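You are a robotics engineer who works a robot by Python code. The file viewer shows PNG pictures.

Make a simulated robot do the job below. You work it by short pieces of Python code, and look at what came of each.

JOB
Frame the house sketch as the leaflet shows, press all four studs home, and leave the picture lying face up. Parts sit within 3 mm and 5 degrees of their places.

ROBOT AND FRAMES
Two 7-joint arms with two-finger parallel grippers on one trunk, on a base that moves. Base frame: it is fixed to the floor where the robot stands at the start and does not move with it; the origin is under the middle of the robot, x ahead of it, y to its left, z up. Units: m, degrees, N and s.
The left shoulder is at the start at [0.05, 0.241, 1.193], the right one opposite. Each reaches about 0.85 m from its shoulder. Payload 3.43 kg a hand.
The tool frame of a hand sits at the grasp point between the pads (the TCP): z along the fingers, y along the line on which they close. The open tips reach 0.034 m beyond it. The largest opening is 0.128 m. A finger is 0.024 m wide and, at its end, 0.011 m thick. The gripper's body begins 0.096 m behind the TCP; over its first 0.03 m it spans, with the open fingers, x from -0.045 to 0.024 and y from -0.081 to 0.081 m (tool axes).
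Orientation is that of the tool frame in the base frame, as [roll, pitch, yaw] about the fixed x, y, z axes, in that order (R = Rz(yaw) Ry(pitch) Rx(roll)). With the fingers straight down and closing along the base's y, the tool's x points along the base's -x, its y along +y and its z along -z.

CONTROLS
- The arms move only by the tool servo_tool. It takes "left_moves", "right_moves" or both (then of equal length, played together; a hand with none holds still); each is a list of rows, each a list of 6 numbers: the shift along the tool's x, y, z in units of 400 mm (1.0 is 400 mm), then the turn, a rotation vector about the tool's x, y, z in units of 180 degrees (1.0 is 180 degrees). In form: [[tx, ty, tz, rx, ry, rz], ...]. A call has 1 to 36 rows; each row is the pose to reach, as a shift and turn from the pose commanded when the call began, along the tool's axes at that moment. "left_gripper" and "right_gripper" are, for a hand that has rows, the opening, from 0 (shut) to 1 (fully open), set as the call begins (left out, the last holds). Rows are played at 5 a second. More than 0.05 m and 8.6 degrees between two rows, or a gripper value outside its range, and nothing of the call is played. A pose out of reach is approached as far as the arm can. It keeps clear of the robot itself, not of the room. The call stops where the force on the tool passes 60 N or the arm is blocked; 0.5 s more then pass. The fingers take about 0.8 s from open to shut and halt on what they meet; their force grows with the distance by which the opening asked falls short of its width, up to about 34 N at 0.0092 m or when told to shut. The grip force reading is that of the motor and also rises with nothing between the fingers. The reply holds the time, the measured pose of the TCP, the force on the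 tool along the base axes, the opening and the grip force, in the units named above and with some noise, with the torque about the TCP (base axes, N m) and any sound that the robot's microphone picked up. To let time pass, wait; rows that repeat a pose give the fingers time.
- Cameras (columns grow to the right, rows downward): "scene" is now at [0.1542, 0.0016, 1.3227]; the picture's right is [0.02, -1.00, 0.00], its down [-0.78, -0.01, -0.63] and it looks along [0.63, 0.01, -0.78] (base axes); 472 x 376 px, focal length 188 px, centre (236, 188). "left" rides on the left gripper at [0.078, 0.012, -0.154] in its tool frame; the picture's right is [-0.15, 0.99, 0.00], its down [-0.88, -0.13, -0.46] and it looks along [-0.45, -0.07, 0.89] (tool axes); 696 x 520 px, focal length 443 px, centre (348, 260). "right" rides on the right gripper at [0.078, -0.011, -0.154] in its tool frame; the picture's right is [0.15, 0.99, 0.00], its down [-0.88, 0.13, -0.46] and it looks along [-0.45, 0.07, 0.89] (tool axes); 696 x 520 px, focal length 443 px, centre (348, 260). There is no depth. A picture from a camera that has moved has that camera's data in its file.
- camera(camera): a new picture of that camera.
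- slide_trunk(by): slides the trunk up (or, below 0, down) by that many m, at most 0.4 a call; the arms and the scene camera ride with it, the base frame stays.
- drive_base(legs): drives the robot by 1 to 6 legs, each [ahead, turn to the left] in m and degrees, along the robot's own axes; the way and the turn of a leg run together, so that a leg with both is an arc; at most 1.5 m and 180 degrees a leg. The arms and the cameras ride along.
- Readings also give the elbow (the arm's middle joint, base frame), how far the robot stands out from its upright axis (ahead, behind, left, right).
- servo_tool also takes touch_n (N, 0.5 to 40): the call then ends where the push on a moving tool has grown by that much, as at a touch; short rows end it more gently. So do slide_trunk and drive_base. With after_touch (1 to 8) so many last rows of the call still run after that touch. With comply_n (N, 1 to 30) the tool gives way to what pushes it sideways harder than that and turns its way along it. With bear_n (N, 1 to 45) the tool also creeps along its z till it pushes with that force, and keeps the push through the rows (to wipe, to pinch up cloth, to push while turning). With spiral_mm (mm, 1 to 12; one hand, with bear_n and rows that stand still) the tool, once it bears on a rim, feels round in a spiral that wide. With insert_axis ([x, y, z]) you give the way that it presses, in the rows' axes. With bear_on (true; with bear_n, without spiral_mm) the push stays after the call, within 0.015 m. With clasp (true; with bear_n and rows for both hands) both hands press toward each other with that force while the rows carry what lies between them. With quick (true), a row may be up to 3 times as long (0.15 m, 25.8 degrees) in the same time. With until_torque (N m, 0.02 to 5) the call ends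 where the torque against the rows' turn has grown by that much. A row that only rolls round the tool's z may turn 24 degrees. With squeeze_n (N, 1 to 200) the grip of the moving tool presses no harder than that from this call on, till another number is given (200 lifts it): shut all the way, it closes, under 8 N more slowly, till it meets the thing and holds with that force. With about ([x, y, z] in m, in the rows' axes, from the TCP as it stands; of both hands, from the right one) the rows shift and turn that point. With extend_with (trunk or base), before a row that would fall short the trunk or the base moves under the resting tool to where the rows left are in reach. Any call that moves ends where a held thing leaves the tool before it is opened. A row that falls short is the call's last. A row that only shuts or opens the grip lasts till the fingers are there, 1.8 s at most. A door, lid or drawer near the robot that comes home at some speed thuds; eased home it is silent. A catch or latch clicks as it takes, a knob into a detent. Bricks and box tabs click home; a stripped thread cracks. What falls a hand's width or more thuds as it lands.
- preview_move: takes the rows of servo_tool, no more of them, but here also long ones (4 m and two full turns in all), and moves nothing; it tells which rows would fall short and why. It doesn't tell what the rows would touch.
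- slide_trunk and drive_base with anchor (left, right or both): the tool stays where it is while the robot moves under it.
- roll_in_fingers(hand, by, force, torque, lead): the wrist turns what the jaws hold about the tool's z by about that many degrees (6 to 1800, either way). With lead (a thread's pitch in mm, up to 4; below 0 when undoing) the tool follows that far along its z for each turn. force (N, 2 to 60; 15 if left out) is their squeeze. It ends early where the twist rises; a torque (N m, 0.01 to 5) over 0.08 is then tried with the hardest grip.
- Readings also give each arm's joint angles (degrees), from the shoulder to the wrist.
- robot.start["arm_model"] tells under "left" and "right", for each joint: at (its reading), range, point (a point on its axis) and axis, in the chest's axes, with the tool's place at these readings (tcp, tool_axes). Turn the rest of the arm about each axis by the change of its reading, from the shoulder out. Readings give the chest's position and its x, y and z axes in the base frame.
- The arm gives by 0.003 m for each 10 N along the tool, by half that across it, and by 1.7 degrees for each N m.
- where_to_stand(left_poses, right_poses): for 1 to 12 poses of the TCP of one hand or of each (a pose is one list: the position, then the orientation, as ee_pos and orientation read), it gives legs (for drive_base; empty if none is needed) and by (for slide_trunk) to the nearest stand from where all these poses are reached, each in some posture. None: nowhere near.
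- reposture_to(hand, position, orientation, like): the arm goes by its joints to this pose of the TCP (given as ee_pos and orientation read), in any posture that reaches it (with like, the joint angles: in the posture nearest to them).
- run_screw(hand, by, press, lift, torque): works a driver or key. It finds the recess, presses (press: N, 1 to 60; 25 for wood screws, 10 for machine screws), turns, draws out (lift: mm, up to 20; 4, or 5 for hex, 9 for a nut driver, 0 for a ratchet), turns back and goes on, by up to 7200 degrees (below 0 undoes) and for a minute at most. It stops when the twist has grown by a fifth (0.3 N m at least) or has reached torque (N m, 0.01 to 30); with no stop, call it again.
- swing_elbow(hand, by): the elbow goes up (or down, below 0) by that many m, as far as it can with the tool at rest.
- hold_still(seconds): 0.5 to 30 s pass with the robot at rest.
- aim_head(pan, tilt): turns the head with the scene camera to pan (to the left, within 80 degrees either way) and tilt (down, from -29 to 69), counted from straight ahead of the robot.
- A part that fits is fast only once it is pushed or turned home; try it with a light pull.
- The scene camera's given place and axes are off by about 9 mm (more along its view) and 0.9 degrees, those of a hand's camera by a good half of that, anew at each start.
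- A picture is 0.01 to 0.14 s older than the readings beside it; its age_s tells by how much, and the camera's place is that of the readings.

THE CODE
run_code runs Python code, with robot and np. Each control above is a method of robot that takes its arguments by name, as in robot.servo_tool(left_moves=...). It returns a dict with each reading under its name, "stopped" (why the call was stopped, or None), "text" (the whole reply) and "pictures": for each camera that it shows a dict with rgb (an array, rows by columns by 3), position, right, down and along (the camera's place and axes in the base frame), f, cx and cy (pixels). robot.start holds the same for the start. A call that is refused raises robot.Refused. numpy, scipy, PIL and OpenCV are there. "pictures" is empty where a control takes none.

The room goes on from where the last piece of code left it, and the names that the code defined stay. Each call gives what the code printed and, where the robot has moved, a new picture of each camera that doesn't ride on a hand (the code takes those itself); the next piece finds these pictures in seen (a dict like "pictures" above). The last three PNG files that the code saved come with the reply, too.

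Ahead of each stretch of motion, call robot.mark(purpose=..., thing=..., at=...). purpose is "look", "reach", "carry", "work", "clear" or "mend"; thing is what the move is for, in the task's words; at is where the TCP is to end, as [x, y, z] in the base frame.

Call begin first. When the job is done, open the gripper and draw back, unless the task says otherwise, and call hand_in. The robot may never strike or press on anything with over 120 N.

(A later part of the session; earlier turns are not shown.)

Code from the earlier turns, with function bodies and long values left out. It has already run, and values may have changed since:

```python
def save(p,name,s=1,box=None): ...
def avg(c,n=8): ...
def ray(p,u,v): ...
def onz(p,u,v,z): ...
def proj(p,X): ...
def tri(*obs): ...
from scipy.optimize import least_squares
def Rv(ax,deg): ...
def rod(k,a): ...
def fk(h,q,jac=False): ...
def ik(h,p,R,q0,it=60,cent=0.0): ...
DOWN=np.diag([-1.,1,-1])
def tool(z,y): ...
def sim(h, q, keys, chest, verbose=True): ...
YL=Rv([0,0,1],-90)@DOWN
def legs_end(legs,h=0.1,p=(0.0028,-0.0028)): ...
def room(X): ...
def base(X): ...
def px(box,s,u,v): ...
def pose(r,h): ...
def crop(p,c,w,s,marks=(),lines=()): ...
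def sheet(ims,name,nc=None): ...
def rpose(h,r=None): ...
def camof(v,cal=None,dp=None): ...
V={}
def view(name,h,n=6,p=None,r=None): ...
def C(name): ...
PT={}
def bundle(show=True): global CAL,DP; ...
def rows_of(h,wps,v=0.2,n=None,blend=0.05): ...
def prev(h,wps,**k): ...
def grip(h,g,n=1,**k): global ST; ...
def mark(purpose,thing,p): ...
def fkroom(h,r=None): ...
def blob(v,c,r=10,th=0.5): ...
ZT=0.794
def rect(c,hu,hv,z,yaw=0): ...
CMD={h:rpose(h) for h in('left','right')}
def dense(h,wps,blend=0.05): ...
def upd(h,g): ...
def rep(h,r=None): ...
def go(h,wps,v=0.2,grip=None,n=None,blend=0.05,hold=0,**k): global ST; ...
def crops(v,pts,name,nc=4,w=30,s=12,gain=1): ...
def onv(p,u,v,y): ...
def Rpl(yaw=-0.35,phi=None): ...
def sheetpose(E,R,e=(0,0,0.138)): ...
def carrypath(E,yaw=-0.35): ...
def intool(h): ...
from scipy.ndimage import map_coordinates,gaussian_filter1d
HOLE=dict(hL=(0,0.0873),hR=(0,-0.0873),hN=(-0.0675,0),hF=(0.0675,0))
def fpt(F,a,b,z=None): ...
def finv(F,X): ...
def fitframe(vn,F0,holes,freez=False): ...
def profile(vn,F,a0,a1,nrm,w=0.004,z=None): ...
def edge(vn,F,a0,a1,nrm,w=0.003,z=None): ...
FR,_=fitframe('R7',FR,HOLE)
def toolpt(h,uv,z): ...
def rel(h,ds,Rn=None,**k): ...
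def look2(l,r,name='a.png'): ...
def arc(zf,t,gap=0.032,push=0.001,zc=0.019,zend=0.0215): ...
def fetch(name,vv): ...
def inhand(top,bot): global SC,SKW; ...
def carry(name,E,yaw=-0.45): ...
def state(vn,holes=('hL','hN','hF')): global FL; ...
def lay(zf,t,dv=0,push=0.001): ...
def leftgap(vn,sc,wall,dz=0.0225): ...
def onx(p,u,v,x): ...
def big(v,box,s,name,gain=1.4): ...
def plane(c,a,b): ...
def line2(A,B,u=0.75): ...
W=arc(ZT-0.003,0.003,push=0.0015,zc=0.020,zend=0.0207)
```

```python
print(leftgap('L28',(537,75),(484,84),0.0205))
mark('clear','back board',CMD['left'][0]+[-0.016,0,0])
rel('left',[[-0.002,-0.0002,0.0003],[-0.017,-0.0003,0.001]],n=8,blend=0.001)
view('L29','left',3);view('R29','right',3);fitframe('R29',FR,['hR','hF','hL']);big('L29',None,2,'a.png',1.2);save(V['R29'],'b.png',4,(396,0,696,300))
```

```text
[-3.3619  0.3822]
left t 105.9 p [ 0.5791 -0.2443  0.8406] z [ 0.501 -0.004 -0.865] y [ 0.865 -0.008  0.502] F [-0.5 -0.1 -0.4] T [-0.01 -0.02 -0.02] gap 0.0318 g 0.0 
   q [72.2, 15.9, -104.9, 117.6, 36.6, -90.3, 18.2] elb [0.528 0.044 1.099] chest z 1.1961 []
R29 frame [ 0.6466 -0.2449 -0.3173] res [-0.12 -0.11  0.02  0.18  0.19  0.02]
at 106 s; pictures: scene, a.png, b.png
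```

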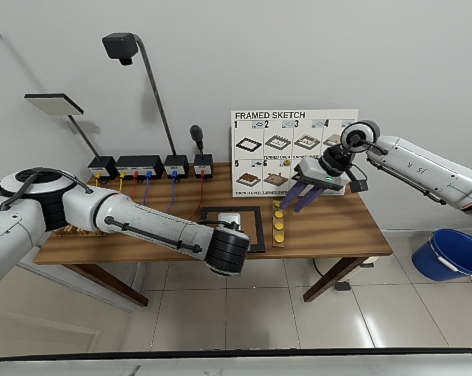

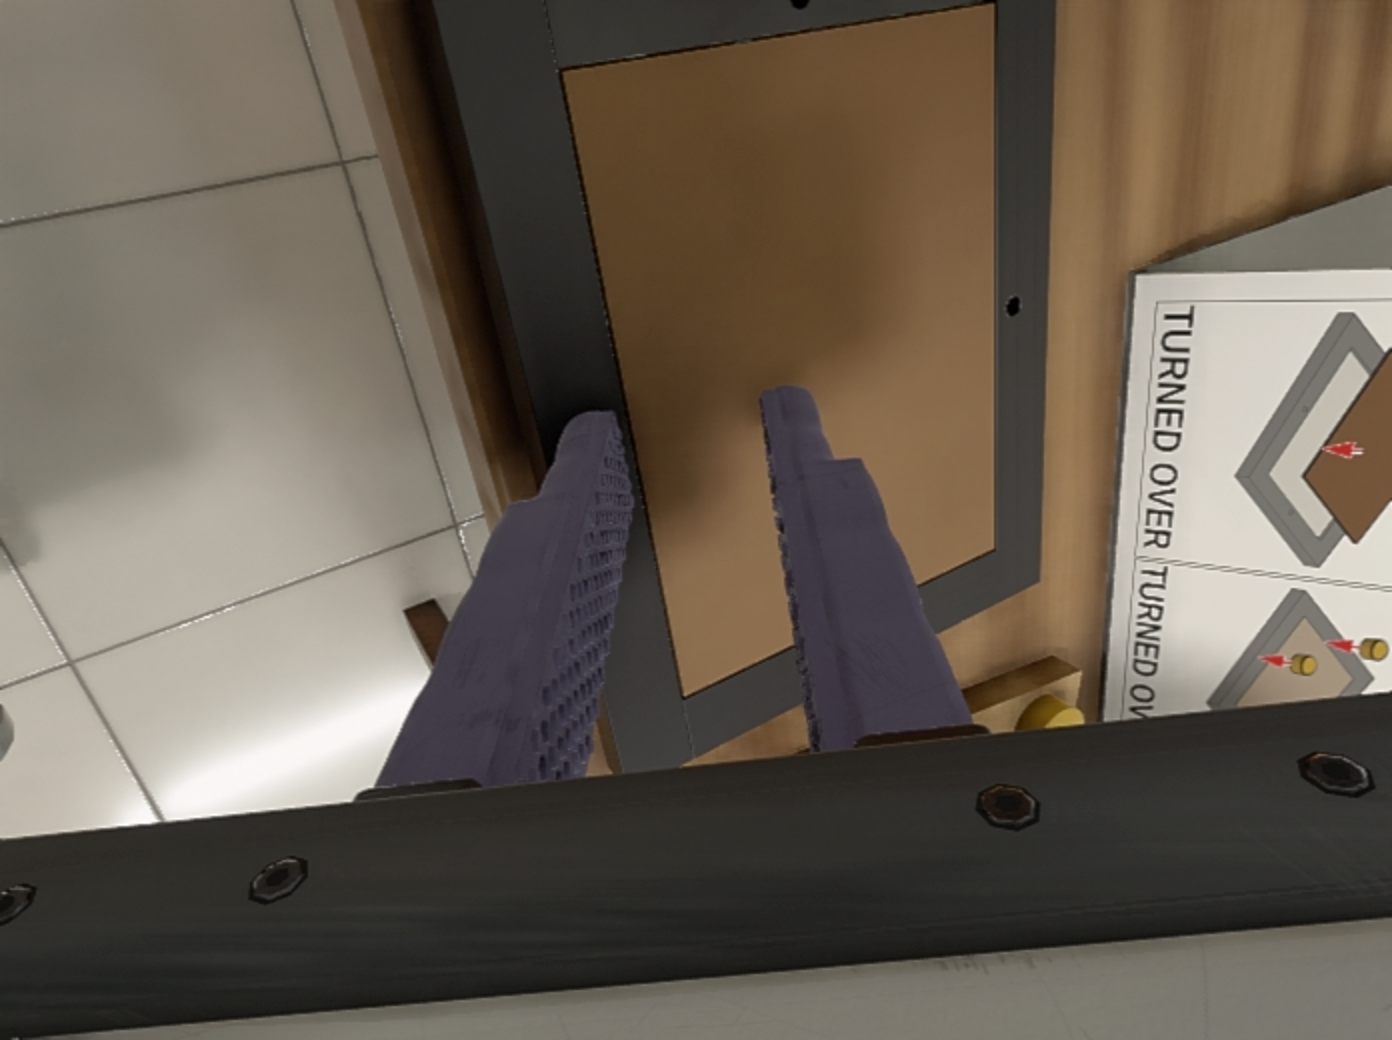

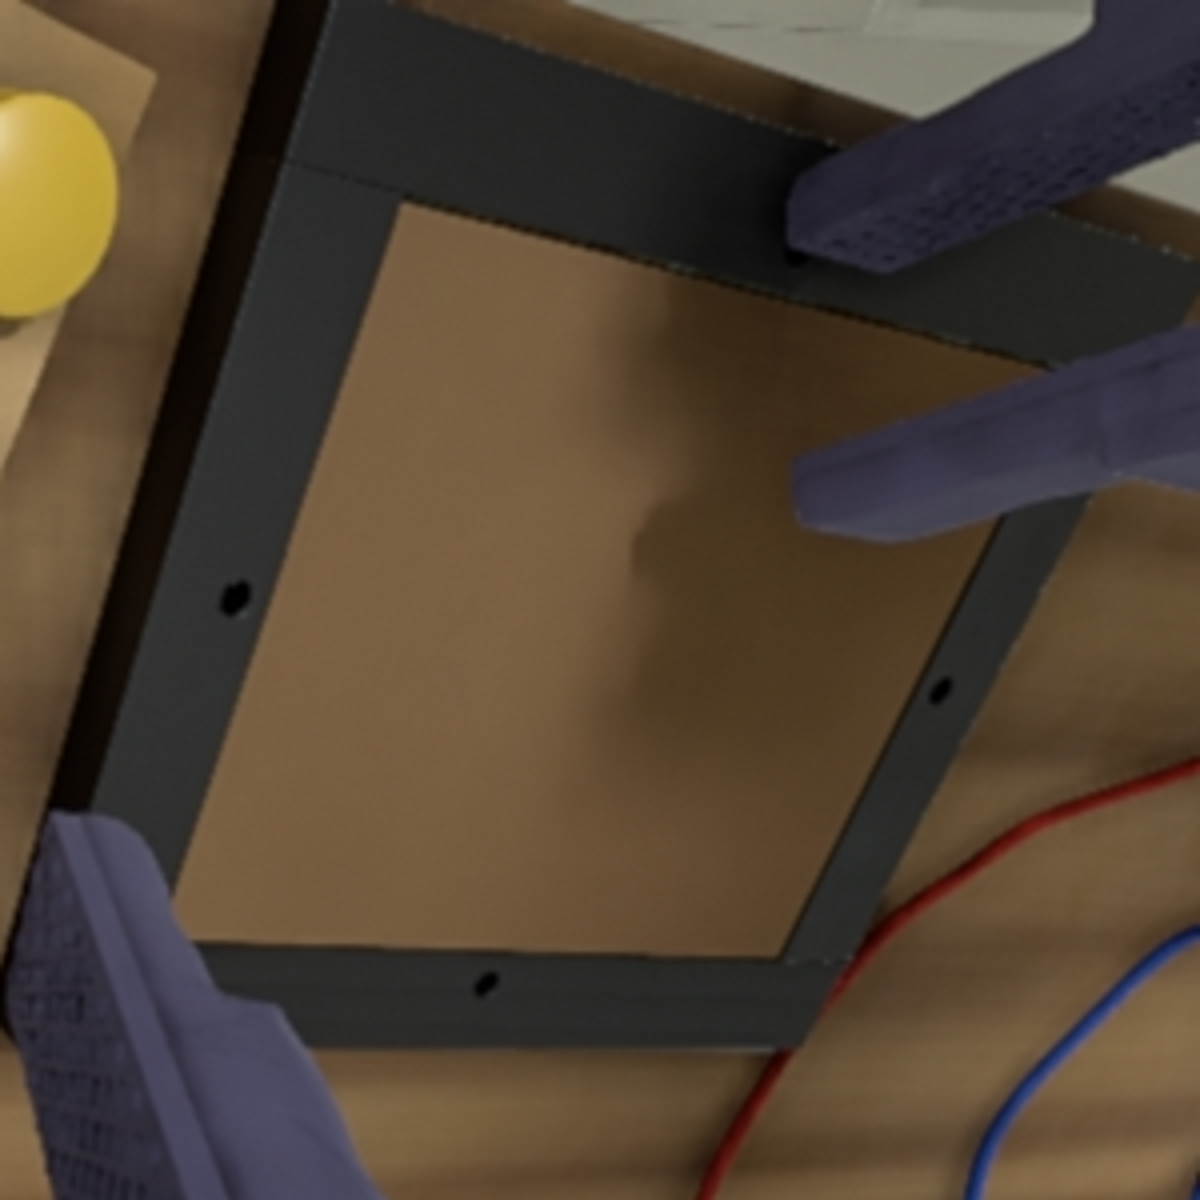

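```python
LPARK=([0.645,-0.005,0.865],Rv([1,0,0],-45)@YL)
p,R=CMD['left'];W=[(p+[0,0.015,0.04],R),LPARK];prev('left',W)
mark('clear','back board',LPARK[0]);go('left',W[:1]+W[1:],v=0.18)
STUD={1:PT['s1'],2:PT['s2'],3:PT['s3'],4:2*PT['s3']-PT['s2']}
mark('reach','stud 1',np.r_[STUD[4][:2],0.8315])
go('right',[(np.r_[STUD[4][:2],0.853],DOWN)],v=0.15)
view('R30','right');view('L30','left');save(V['R30'],'a.png',2);save(V['L30'],'b.png',2)
```

```text
every row is in reach
left t 108.9 p [ 0.645  -0.0045  0.8644] z [-0.    -0.707 -0.707] y [ 1.    -0.003  0.002] F [-0.4  0.4  0. ] T [0.02 0.01 0.03] gap 0.0318 g 0.0 
   q [67.8, 64.9, -89.9, 85.6, 130.9, -59.7, -89.6] elb [0.382 0.252 1.141] chest z 1.1962 []
right t 110.5 p [ 0.7295 -0.4131  0.8552] z [ 0.    -0.003 -1.   ] y [-0.002  1.    -0.003] F [ 0.2 -0.2  0.1] T [ 0.02 -0.    0.01] gap 0.0408 g 0.0 
   q [69.5, 23.9, -75.5, 72.5, -109.7, 90.0, -134.7] elb [ 0.507 -0.611  1.101] chest z 1.1961 []
at 110 s; pictures: scene, a.png, b.png
```

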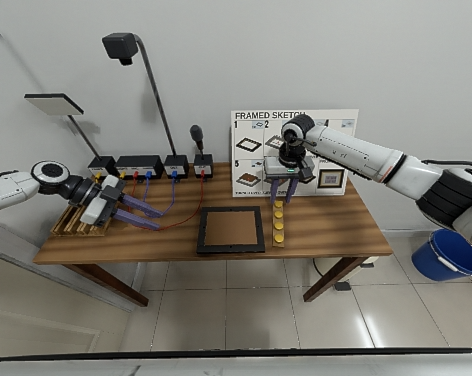

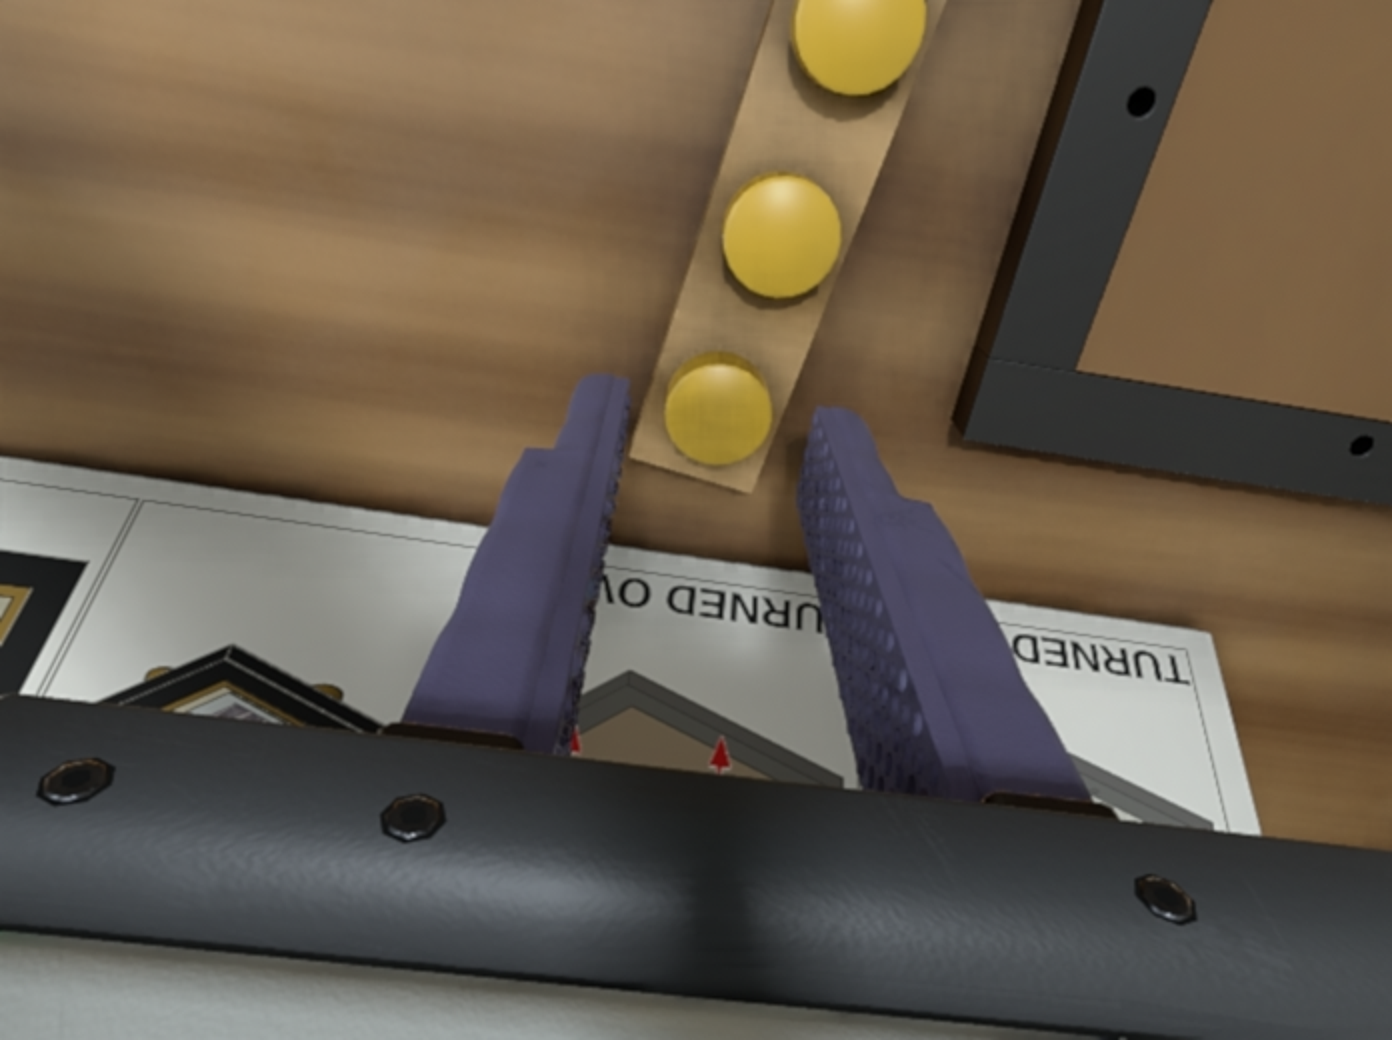

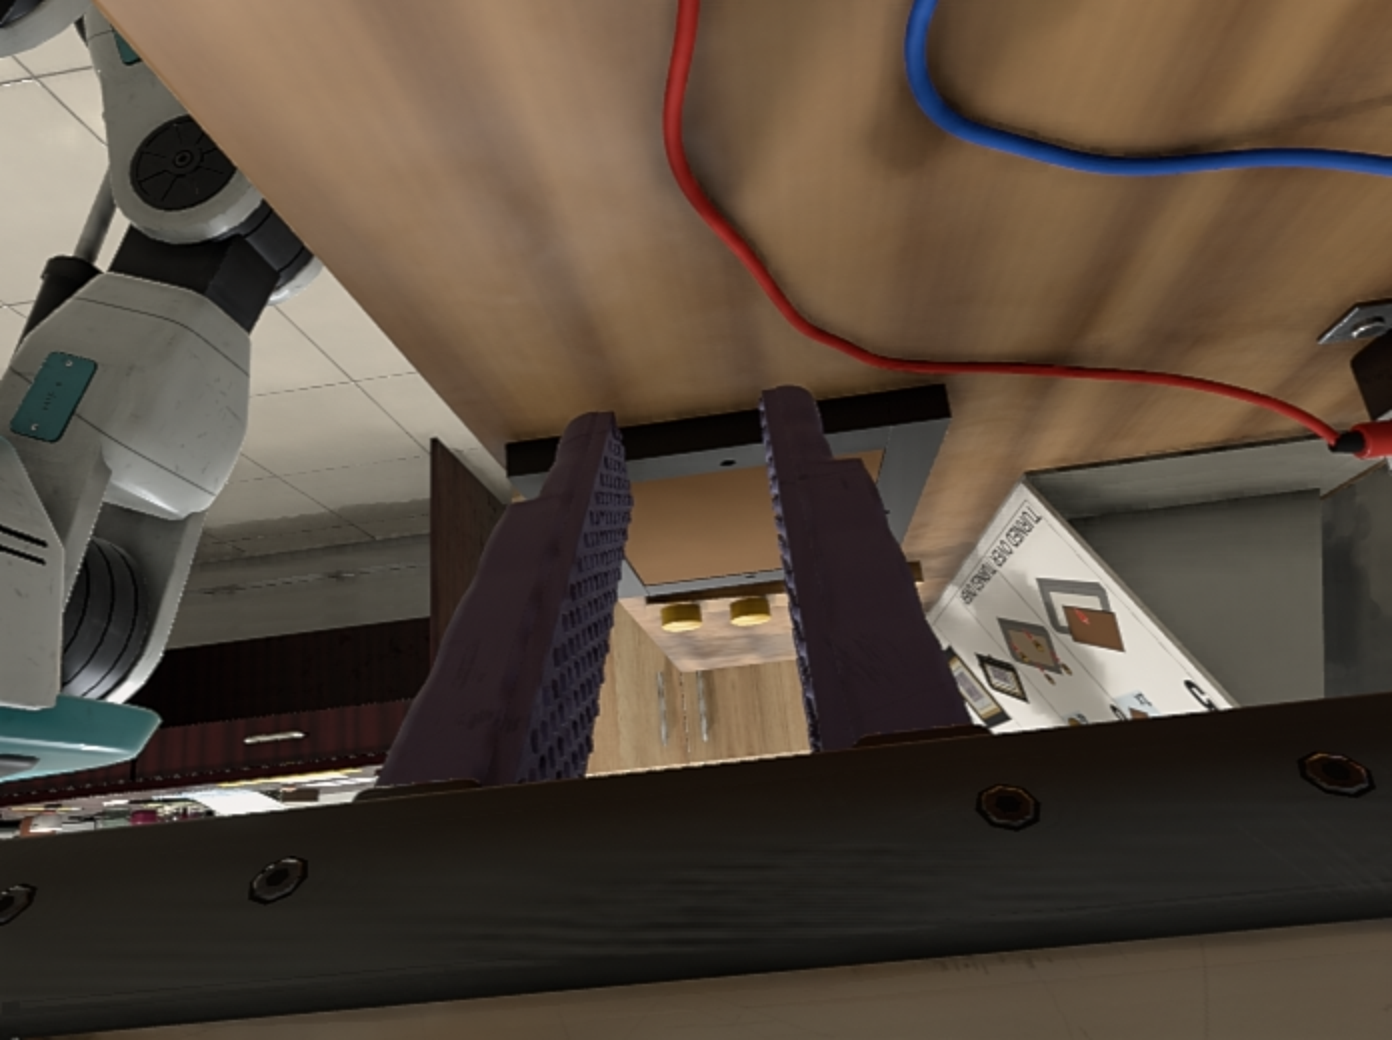

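```python
def fitstud(c,rgb,X0,angs=np.arange(-80,81,8),R=np.eye(3),fixr=None,show=None):
    im=rgb.astype(float);sig=gaussian_filter1d(gaussian_filter1d(im[...,1]-im[...,2],.5,0),.5,1);X=np.array(X0,float)
    for it in range(2):
        P=[]
        for a in np.radians(angs):
            d=R@[np.cos(a),np.sin(a),0];s=np.linspace(0.0095,0.0165,71);q=proj(c,X+s[:,None]*d)-0.5
            g=-np.gradient(gaussian_filter1d(map_coordinates(sig,[q[:,1],q[:,0]],order=1),2));k=g.argmax();m=(g>.5*g[k])&(abs(s-s[k])<.001)
            P.append(X+d*(g[m]@s[m])/g[m].sum())
        P=np.array(P);f=lambda x:np.linalg.norm(P[:,:2]-x[:2],axis=1)-(fixr or x[2])
        o=least_squares(f,np.r_[X[:2],.013],loss='soft_l1',f_scale=.0002);X[:2]=o.x[:2]
    print('stud',X,'r',o.x[2].round(4),'rms',o.fun.std().round(5));return X
X=fitstud(C('R30'),V['R30']['rgb'],STUD[4]);X=fitstud(C('R30'),V['R30']['rgb'],X,fixr=0.013);fitstud(C('R30'),V['R30']['rgb'],STUD[3])
fitframe('R30',FR,['hR','hF'])
SZ=0.8315
rows=rows_of('right',[(np.r_[X[:2],SZ],DOWN)],v=0.06)
ST=robot.servo_tool(right_moves=rows,left_moves=[[0]*6]*len(rows),left_gripper=1.0);CMD['right']=(np.r_[X[:2],SZ],DOWN);upd('right',.3);rep('right')
view('R31','right');X=fitstud(C('R31'),V['R31']['rgb'],X,fixr=0.013)
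```

```text
stud [ 0.7292 -0.4122  0.8046] r 0.013 rms 3e-05
stud [ 0.7293 -0.4122  0.8046] r 0.013 rms 4e-05
stud [ 0.6861 -0.4049  0.8044] r 0.013 rms 4e-05
R30 frame [ 0.6481 -0.2444 -0.4638] res [ 0.27  0.32 -0.32 -0.49]
right t 111.7 p [ 0.7291 -0.4128  0.8313] z [ 0.    -0.002 -1.   ] y [-0.003  1.    -0.002] F [-0.1  0.3  0.1] T [0. 0. 0.] gap 0.0408 g 0.1 
   q [67.7, 23.4, -76.5, 70.7, -110.8, 87.3, -135.6] elb [ 0.504 -0.61   1.091] chest z 1.1961 []
stud [ 0.7284 -0.4117  0.8046] r 0.013 rms 6e-05
at 112 s; pictures: scene
```

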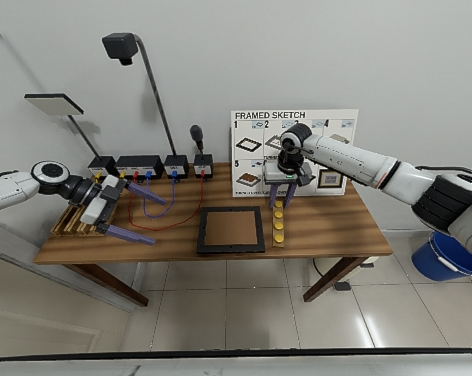

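```python
def holepos(n,F=None): return fpt(FR if F is None else F,*HOLE[n])
def carrystud(name,n,off=(0.0008,0.0005)):
    global SIN
    grip('right',0.0);t,R=rpose('right');SIN=np.array([0,0,t[2]-0.8046])
    H=holepos(n)[:2]+off;p=CMD['right'][0]
    mark('carry',name,np.r_[H,0.831])
    go('right',[(np.r_[p[:2],0.872],DOWN),(np.r_[H,0.872],DOWN),(np.r_[H,HZ],DOWN)],v=0.13,blend=0.03,hold=1)
def studstate(vn,n,holes):
    global SIN
    v=V[vn];c=C(vn);X=fitstud(c,v['rgb'],v['t']+v['R']@SIN,angs=np.arange(-48,49,6),fixr=0.013);SIN=v['R'].T@(X-v['t'])
    F,_=fitframe(vn,FR,holes);d=holepos(n,F)-(X+v['R'][:,2]*0.02);print('in tool',SIN*1000,'to hole mm',d*1000);return d
HZ=0.849
carrystud('stud 1','hF')
view('R32','right');view('L32','left');save(V['R32'],'a.png',2)
def side(vn,n,name='b.png'):
    q=proj(C(vn),holepos(n)+[0,0,.01]);x,y=int(q[0]),int(q[1]);a=np.clip(255*(V[vn]['rgb']/255.)**(1/1.4),0,255).astype(np.uint8)
    save(np.ascontiguousarray(a[y-35:y+35,x-45:x+45][::-1,::-1]),name,10)
side('L32','hF')
d=studstate('R32','hF',['hL','hR'])
```

```text
right t 112.5 p [ 0.7292 -0.4129  0.8315] z [ 0.002 -0.002 -1.   ] y [ 0.002  1.    -0.002] F [-1.   0.2  0.1] T [-0.05  0.02 -0.02] gap 0.0241 g 33.5 
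   q [67.7, 23.4, -76.4, 70.8, -110.8, 87.4, -135.0] elb [ 0.504 -0.61   1.091] chest z 1.1961 []
right t 115.1 p [ 0.7151 -0.2442  0.8478] z [ 0.002  0.003 -1.   ] y [0.002 1.    0.003] F [-0.1 -0.3  0.4] T [-0.03 -0.01  0.01] gap 0.0241 g 34.0 
   q [71.5, -0.8, -79.7, 56.3, -111.1, 88.0, -124.8] elb [ 0.526 -0.482  1.102] chest z 1.1961 []
stud [ 0.7143 -0.2442  0.8209] r 0.013 rms 0.00049
R32 frame [ 0.6474 -0.2438 -0.3654] res [-0.29 -0.11  0.27 -0.01]
in tool [ 0.7769 -0.0785 26.8984] to hole mm [ 0.4974 -0.0553 -6.9004]
at 115 s; pictures: scene, a.png, b.png
```

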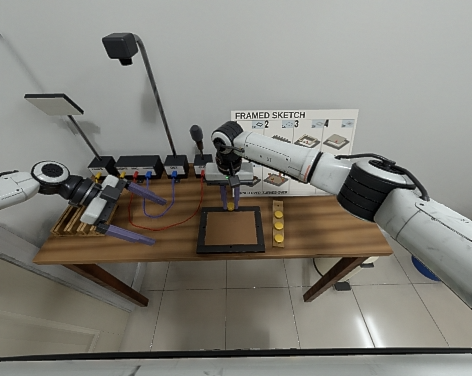

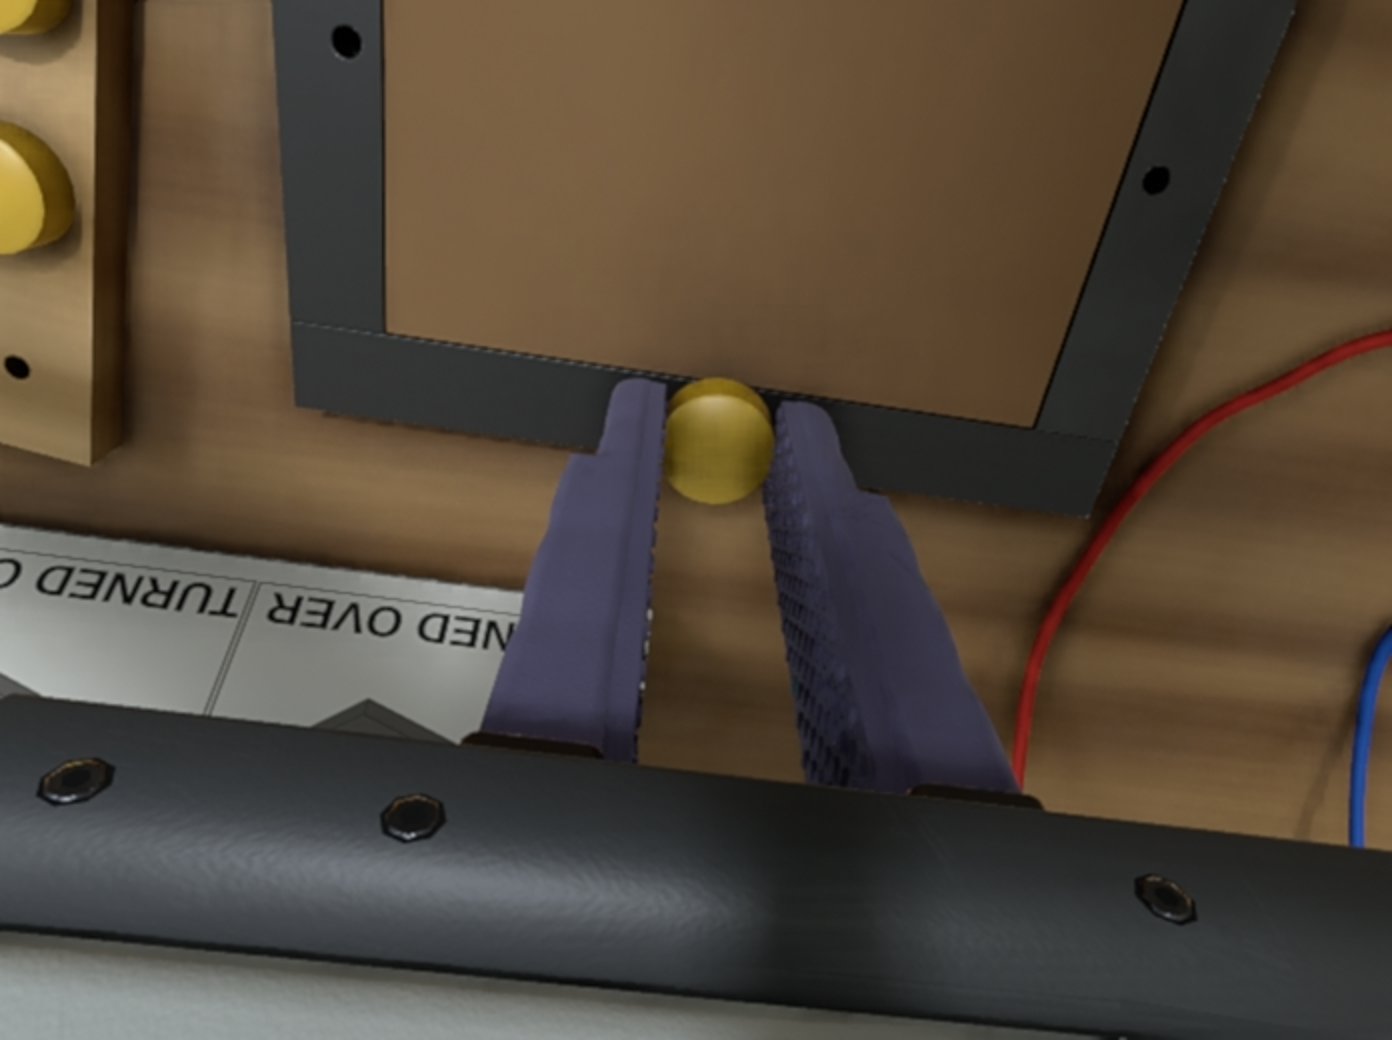

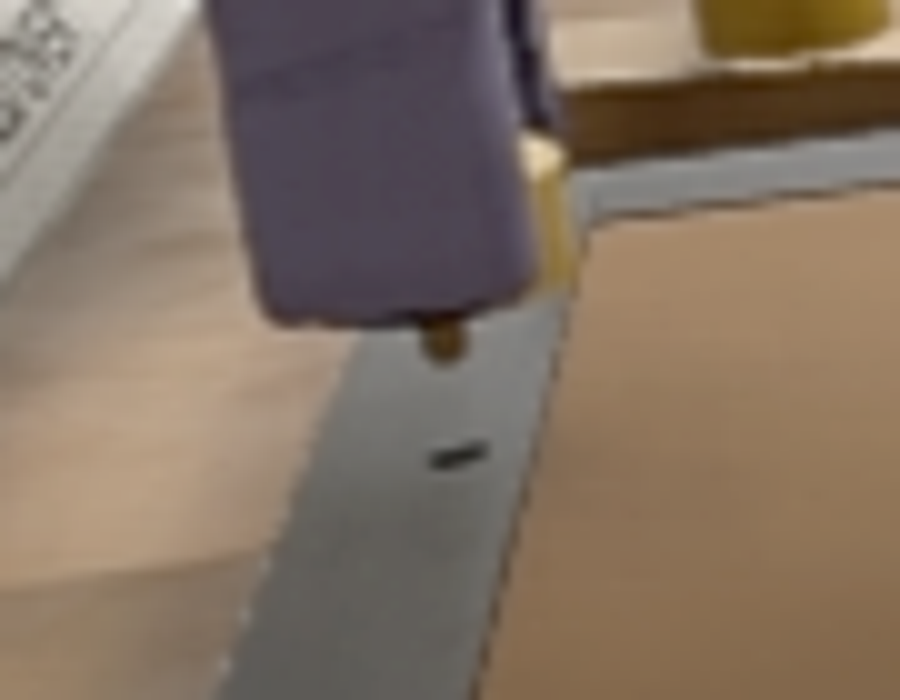

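```python
mark('work','stud 1',np.r_[holepos('hF')[:2],0.8304])
rel('right',[[d[0],d[1],-0.005],[d[0],d[1],-0.019]],n=7,blend=0.002,touch_n=4)
view('R33','right',3);view('L33','left',3);side('L33','hF');d=studstate('R33','hF',['hL','hR'])
```

```text
right t 117.2 p [ 0.7153 -0.2448  0.8312] z [ 0.     0.002 -1.   ] y [0.003 1.    0.002] F [-0.6  0.5 -0.1] T [-0.08  0.02 -0.02] gap 0.0241 g 34.1 
   q [69.5, -1.6, -78.9, 54.4, -113.3, 87.0, -126.0] elb [ 0.526 -0.476  1.092] chest z 1.1962 ['heard: snap', "stopped in row 7 (right hand): the force on the tool changed by as much as was asked; the commanded pose now lies on the row's line, as far along as the tool got"]
stud [ 0.7145 -0.2447  0.8043] r 0.013 rms 5e-05
R33 frame [ 0.6469 -0.2441 -0.5336] res [ 0.07  0.03 -0.06  0.  ]
in tool [ 0.7396  0.0631 26.8986] to hole mm [-0.1742 -0.0825  9.6984]
at 117 s; pictures: scene, b.png
```

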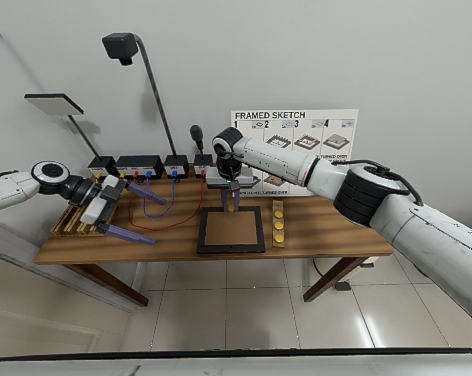

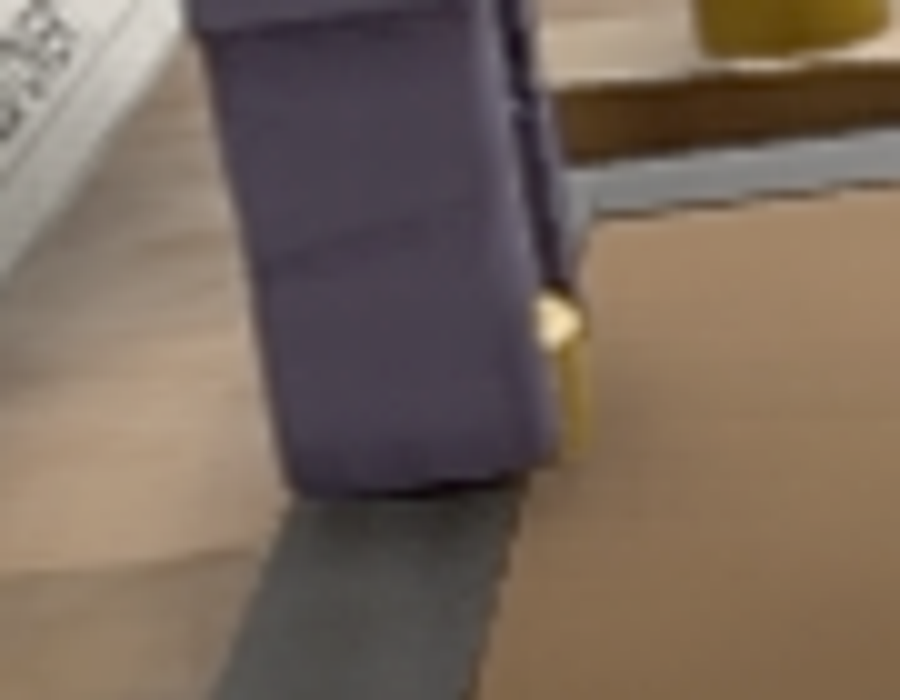

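```python
p0=rpose('right')[0].copy();c0=CMD['right']
rel('right',[0,0,-0.005],n=3,hold=1)
go('right',[(c0[0]+[0,0,0.003],c0[1])],n=3,hold=3)
view('L34','left',3);view('R34','right',3)
save(np.vstack([V[k]['rgb'][170:330,230:500][::-1,::-1] for k in('L33','L34')]),'a.png',4)
```

```text
right t 118.0 p [ 0.7153 -0.2448  0.8312] z [ 0.002  0.002 -1.   ] y [0.003 1.    0.002] F [-0.6 -1.   8. ] T [-0.1   0.07 -0.03] gap 0.0241 g 33.5 
   q [69.4, -1.7, -79.0, 54.1, -113.3, 86.9, -126.1] elb [ 0.526 -0.476  1.092] chest z 1.1963 []
right t 119.3 p [ 0.7155 -0.2446  0.8312] z [-0.005 -0.003 -1.   ] y [ 0.003  1.    -0.003] F [-0.1 -0.1  3.3] T [-0.14 -0.03 -0.03] gap 0.0241 g 33.7 
   q [69.6, -2.0, -79.0, 53.4, -113.1, 87.2, -126.4] elb [ 0.527 -0.473  1.091] chest z 1.1962 []
at 119 s; pictures: scene, a.png
```

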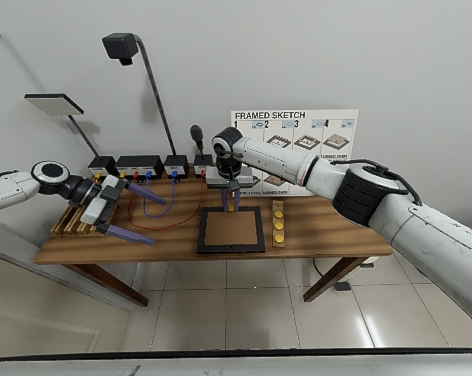

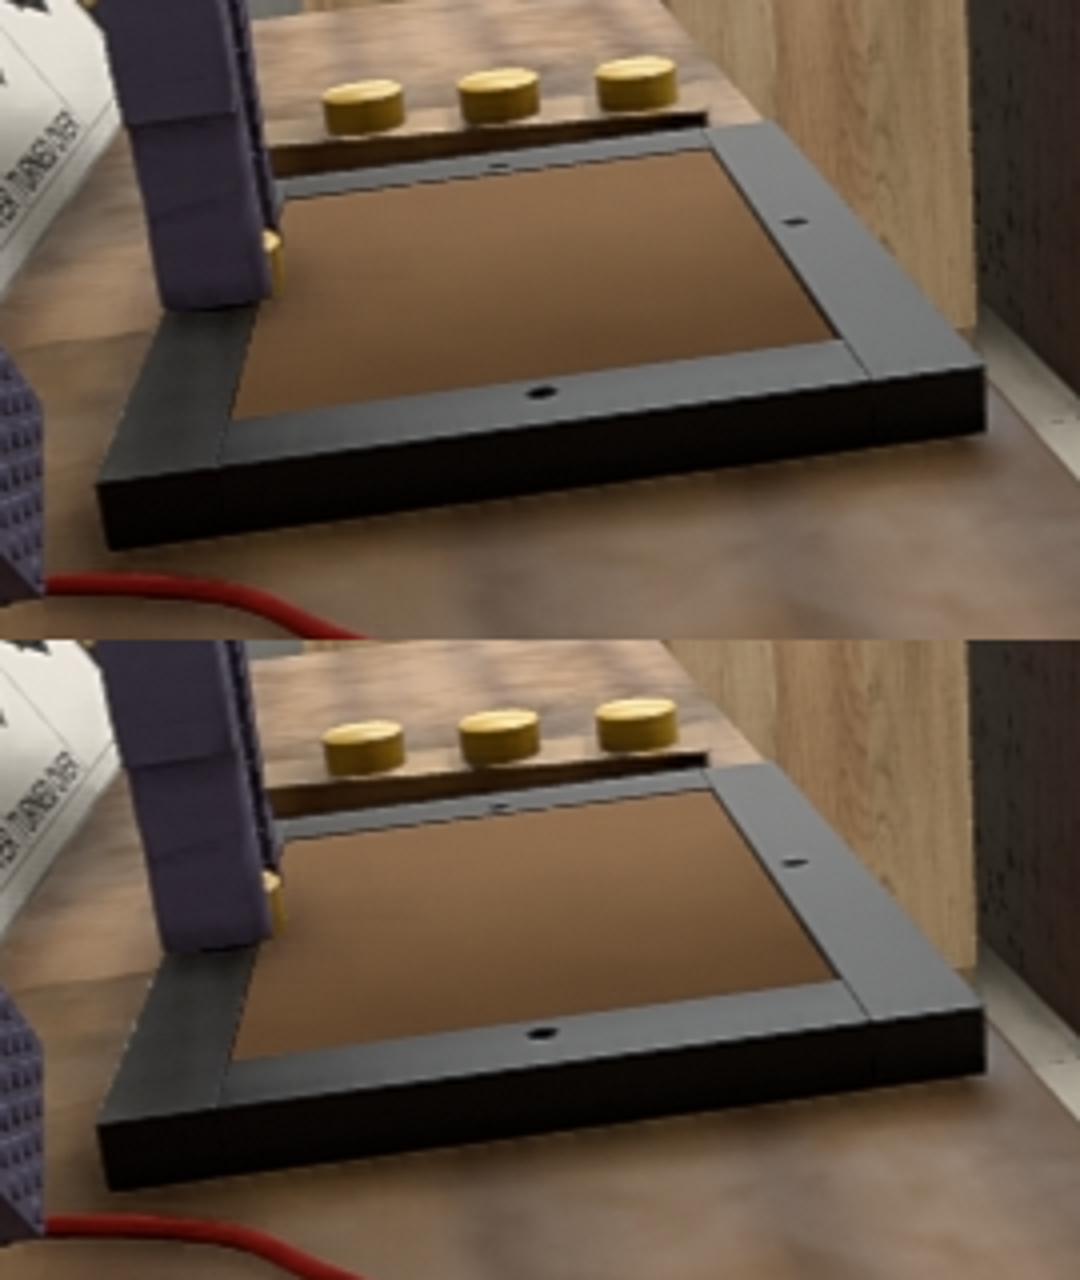

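```python
def raw(h,ds,**k):
    global ST
    p,R=CMD[h];ST=robot.servo_tool(**{h+'_moves':[np.r_[R.T@np.array(d,float)/0.4,0,0,0].tolist() for d in ds]},**k);CMD[h]=(p+ds[-1],R);rep(h)
CMD['right']=(c0[0]+[0,0,-0.002],CMD['right'][1])
raw('right',[[0,0,.003],[0,0,.0055],[0,0,.0055],[0,0,.0055]])
view('L35','left',3)
save(np.vstack([V[k]['rgb'][170:330,230:500][::-1,::-1] for k in('L34','L35')]),'a.png',4)
```

```text
right t 120.2 p [ 0.7155 -0.2449  0.8352] z [-0.003 -0.002 -1.   ] y [ 0.003  1.    -0.002] F [ 0.5  0.4 -2.6] T [-0.07 -0.1  -0.02] gap 0.0241 g 34.4 
   q [69.9, -1.8, -78.9, 54.1, -112.9, 87.5, -126.1] elb [ 0.526 -0.474  1.095] chest z 1.1959 []
at 120 s; pictures: scene, a.png
```

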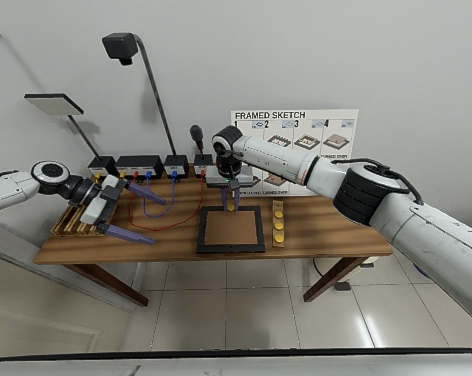

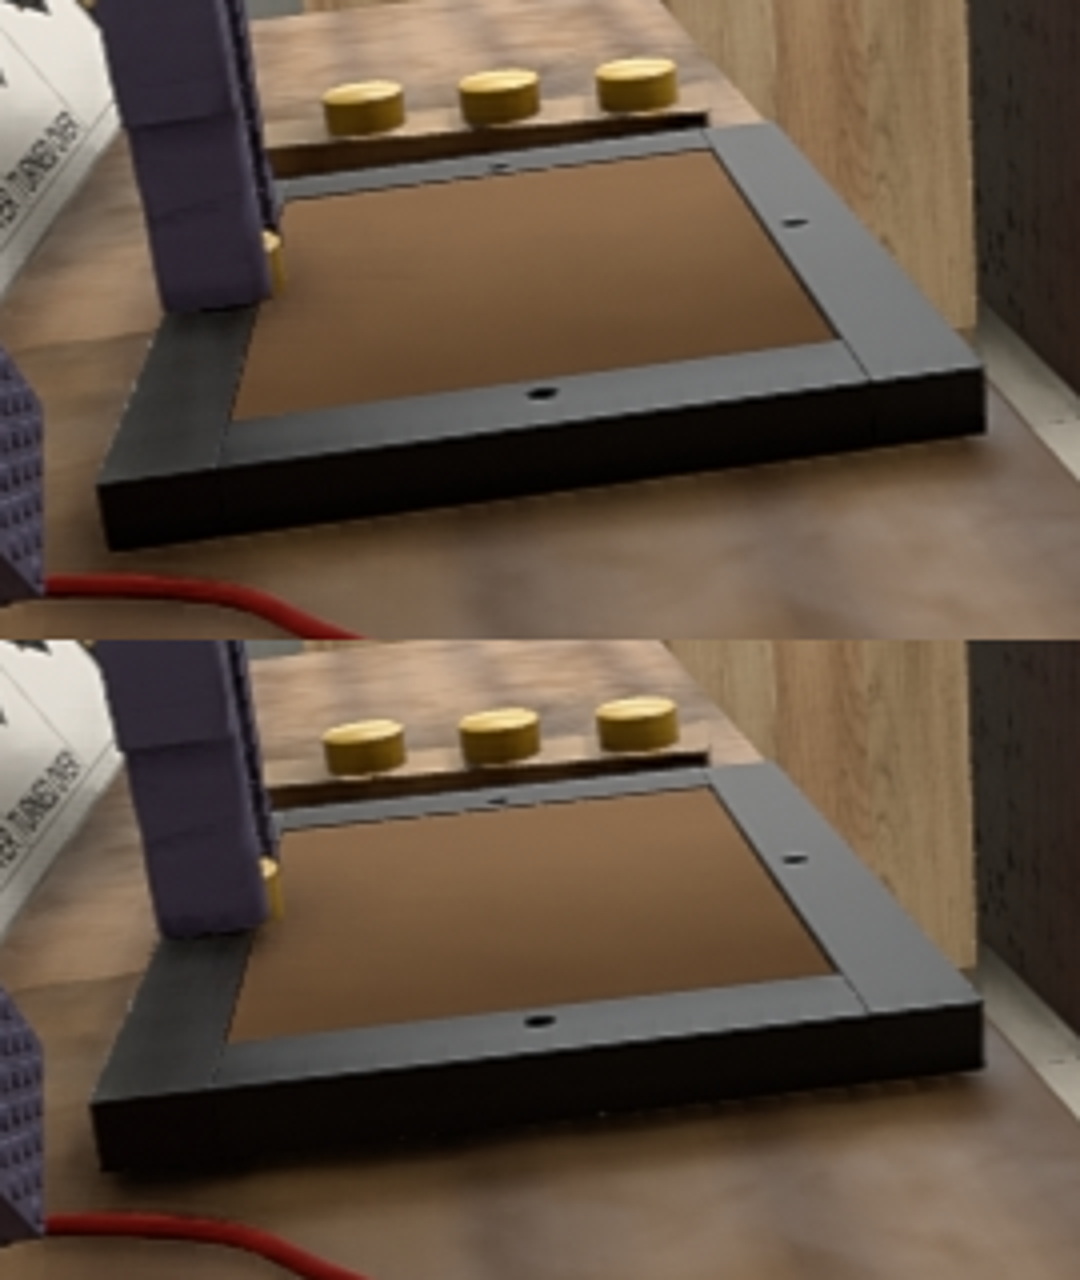

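```python
raw('right',[[0,0,-.0025],[0,0,-.0043]])
def nextstud(prevname,name,k):
    mark('clear',prevname,CMD['right'][0]+[0,0,0.035]);grip('right',0.04);upd('right',0.6)
    T=STUD[k][:2]+[0.0002,0.0003];p=CMD['right'][0]
    mark('reach',name,np.r_[T,SZ])
    go('right',[(np.r_[p[:2],0.868],DOWN),(np.r_[T,0.872],DOWN),(np.r_[T,SZ],DOWN)],v=0.13,blend=0.03)
    v=view('Rs','right',3);X=fitstud(C('Rs'),v['rgb'],STUD[k],fixr=0.013);e=v['R'].T@(X-v['t']);print('in tool',e*1000);return e
e=nextstud('stud 1','stud 2',3)
assert np.abs(e[:2]).max()<0.003 and abs(e[2]-0.027)<0.0022
HZ=0.846
carrystud('stud 2','hL')
view('R36','right');view('L36','left',3);save(V['R36'],'a.png',2);side('L36','hL')
d=studstate('R36','hL',['hN'] ) if False else None
```

```text
right t 120.9 p [ 0.7165 -0.2438  0.832 ] z [-0.009 -0.002 -1.   ] y [ 0.003  1.    -0.002] F [ 0.5 -0.8  0.2] T [-0.12  0.08  0.03] gap 0.0241 g 33.9 
   q [69.7, -2.2, -79.0, 53.0, -112.8, 87.3, -126.7] elb [ 0.527 -0.472  1.093] chest z 1.1959 []
right t 121.7 p [ 0.7165 -0.2437  0.832 ] z [-0.009 -0.002 -1.   ] y [ 0.002  1.    -0.002] F [ 0.   0.  -0.3] T [ 0.01 -0.01 -0.03] gap 0.0404 g 0.0 
   q [69.7, -2.1, -79.0, 53.1, -112.8, 87.3, -126.6] elb [ 0.527 -0.472  1.093] chest z 1.1959 []
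right t 124.3 p [ 0.6849 -0.4056  0.8307] z [-0.    -0.002 -1.   ] y [ 0.     1.    -0.002] F [-0.3 -0.5  0.3] T [-0.   -0.02  0.  ] gap 0.0404 g 0.0 
   q [65.3, 28.3, -77.1, 84.2, -111.6, 88.6, -126.9] elb [ 0.49  -0.63   1.083] chest z 1.1959 []
stud [ 0.6857 -0.4046  0.8044] r 0.013 rms 5e-05
in tool [-0.8302  1.115  26.2754]
right t 125.3 p [ 0.6849 -0.4055  0.8307] z [ 0.002 -0.002 -1.   ] y [-0.007  1.    -0.002] F [-0.3  0.3  0.8] T [-0.03  0.03  0.02] gap 0.0244 g 33.8 
   q [65.4, 28.3, -77.1, 84.2, -111.5, 88.6, -127.3] elb [ 0.489 -0.633  1.085] chest z 1.1959 []
right t 128.5 p [ 0.6469 -0.1564  0.8464] z [ 0.003  0.    -1.   ] y [-0.005  1.     0.   ] F [ 0.1 -0.8 -0.1] T [ 0.02 -0.04 -0.02] gap 0.0244 g 34.1 
   q [69.1, -10.6, -81.6, 59.2, -114.0, 89.6, -112.6] elb [ 0.518 -0.427  1.092] chest z 1.1978 []
at 129 s; pictures: scene, a.png, b.png
```

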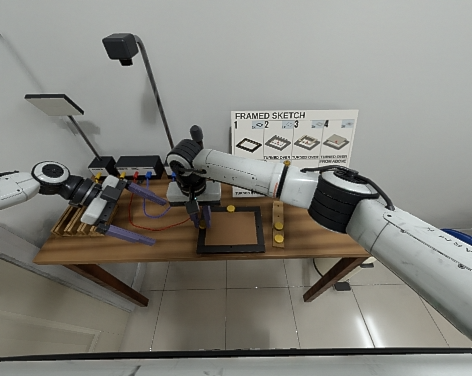

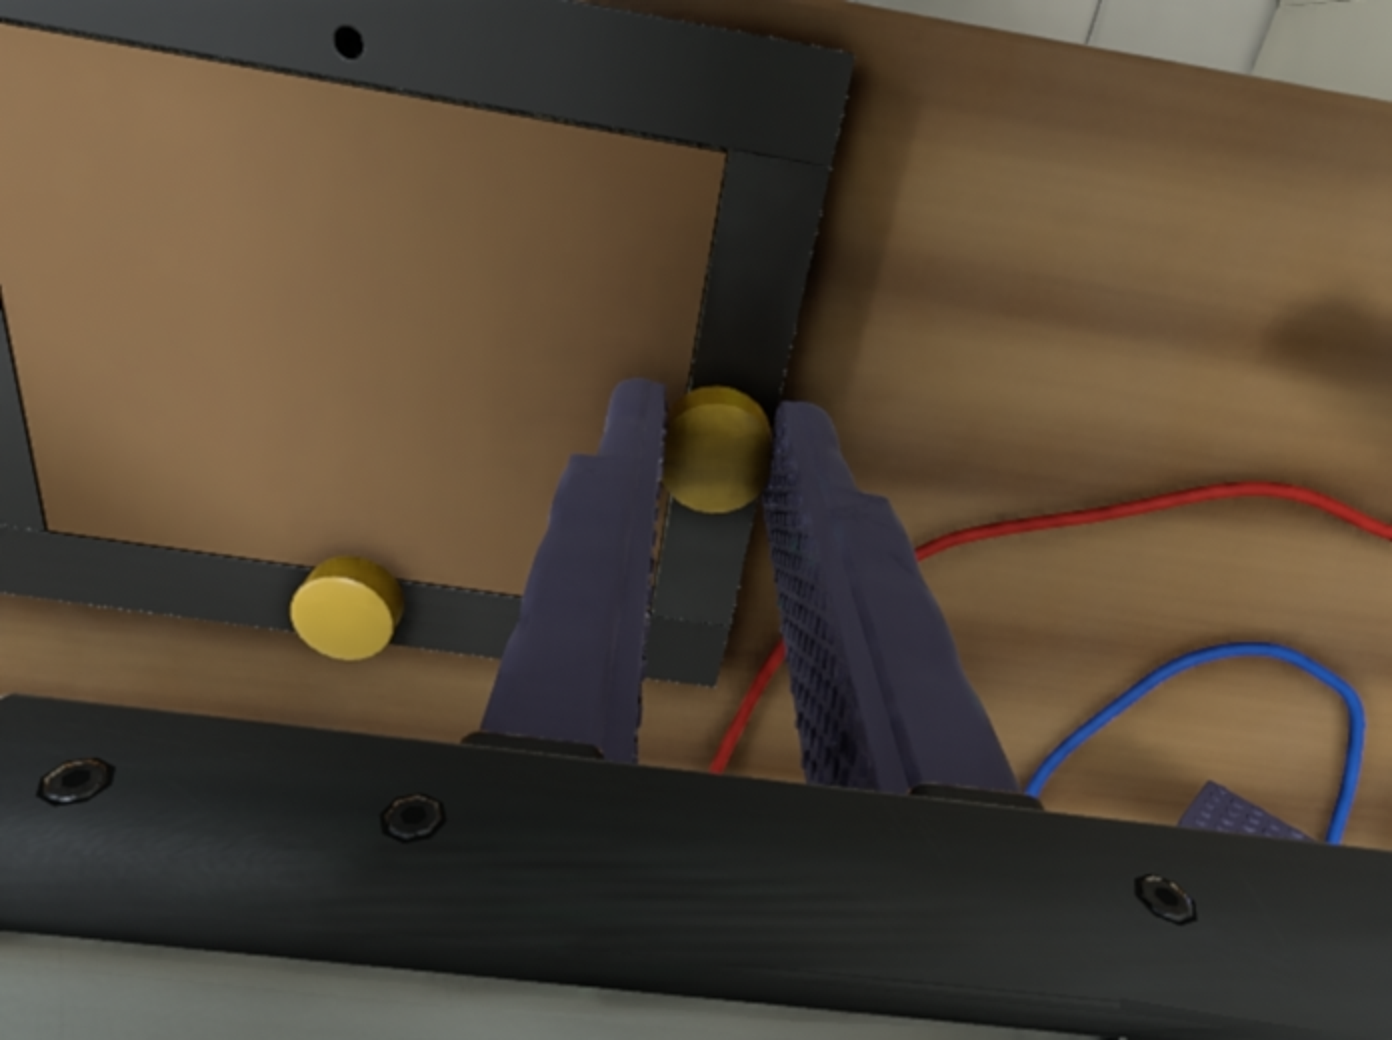

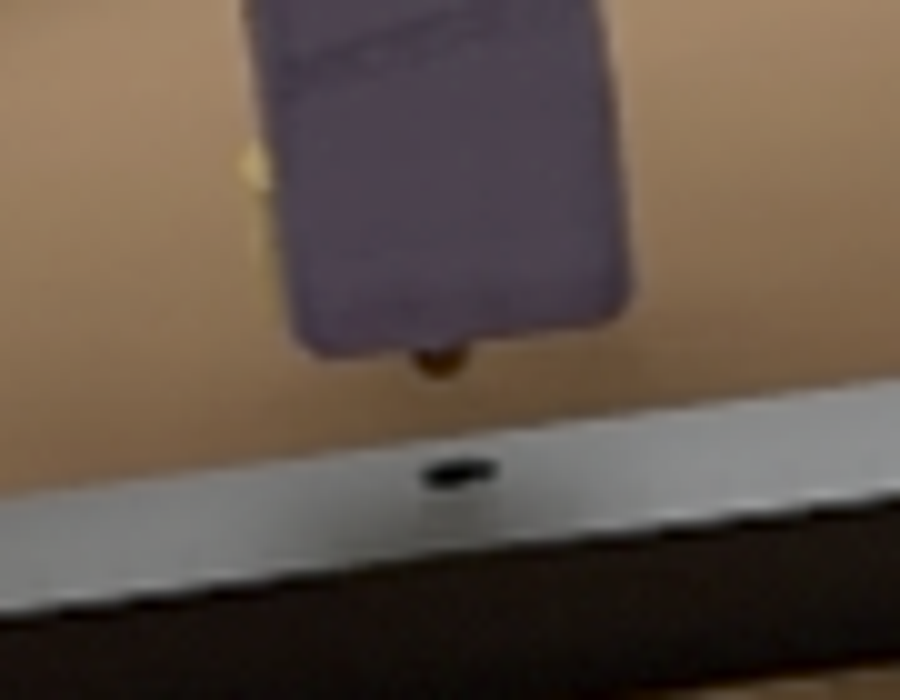

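```python
def studstate(vn,n,holes,studs=()):
    global SIN,FR
    v=V[vn];c=C(vn);X=fitstud(c,v['rgb'],v['t']+v['R']@SIN,angs=np.arange(-48,49,6),fixr=0.013);SIN=v['R'].T@(X-v['t'])
    ob={k:onz(c,*blob(v,blob(v,proj(c,holepos(k)),14),12),ZT) for k in holes}
    ob.update({k:fitstud(c,v['rgb'],holepos(k)+[0,0,.0102],angs=np.arange(-48,49,6),fixr=0.013) for k in studs})
    s=least_squares(lambda x:np.concatenate([(holepos(k,x)-P)[:2]*1000 for k,P in ob.items()]),FR);FR=s.x
    d=holepos(n)-(X+v['R'][:,2]*0.018);print('frame',FR,s.fun.round(2),'in tool',SIN*1000,'to hole mm',d*1000);return d
d=studstate('R36','hL',['hN'],['hF'])
print([finv(FR,onz(C('R36'),u/2,v/2,ZT))*1000 for u,v in[(855,52),(727,151),(716,686)]])
```

```text
stud [ 0.6482 -0.1564  0.8203] r 0.013 rms 0.00035
stud [ 0.7158 -0.2449  0.8042] r 0.013 rms 8e-05
frame [ 0.6476 -0.2441 -0.7237] [ 0.68 -0.01 -0.68  0.01] in tool [-1.2173  0.0175 26.1042] to hole mm [ 0.4134 -0.3462 -8.3003]
[array([-83.6858, 102.2725,   0.    ]), array([-60.837 ,  79.8658,   0.    ]), array([ 80.9871, 102.9827,   0.    ])]
at 129 s; pictures: none, as the robot has not moved
```

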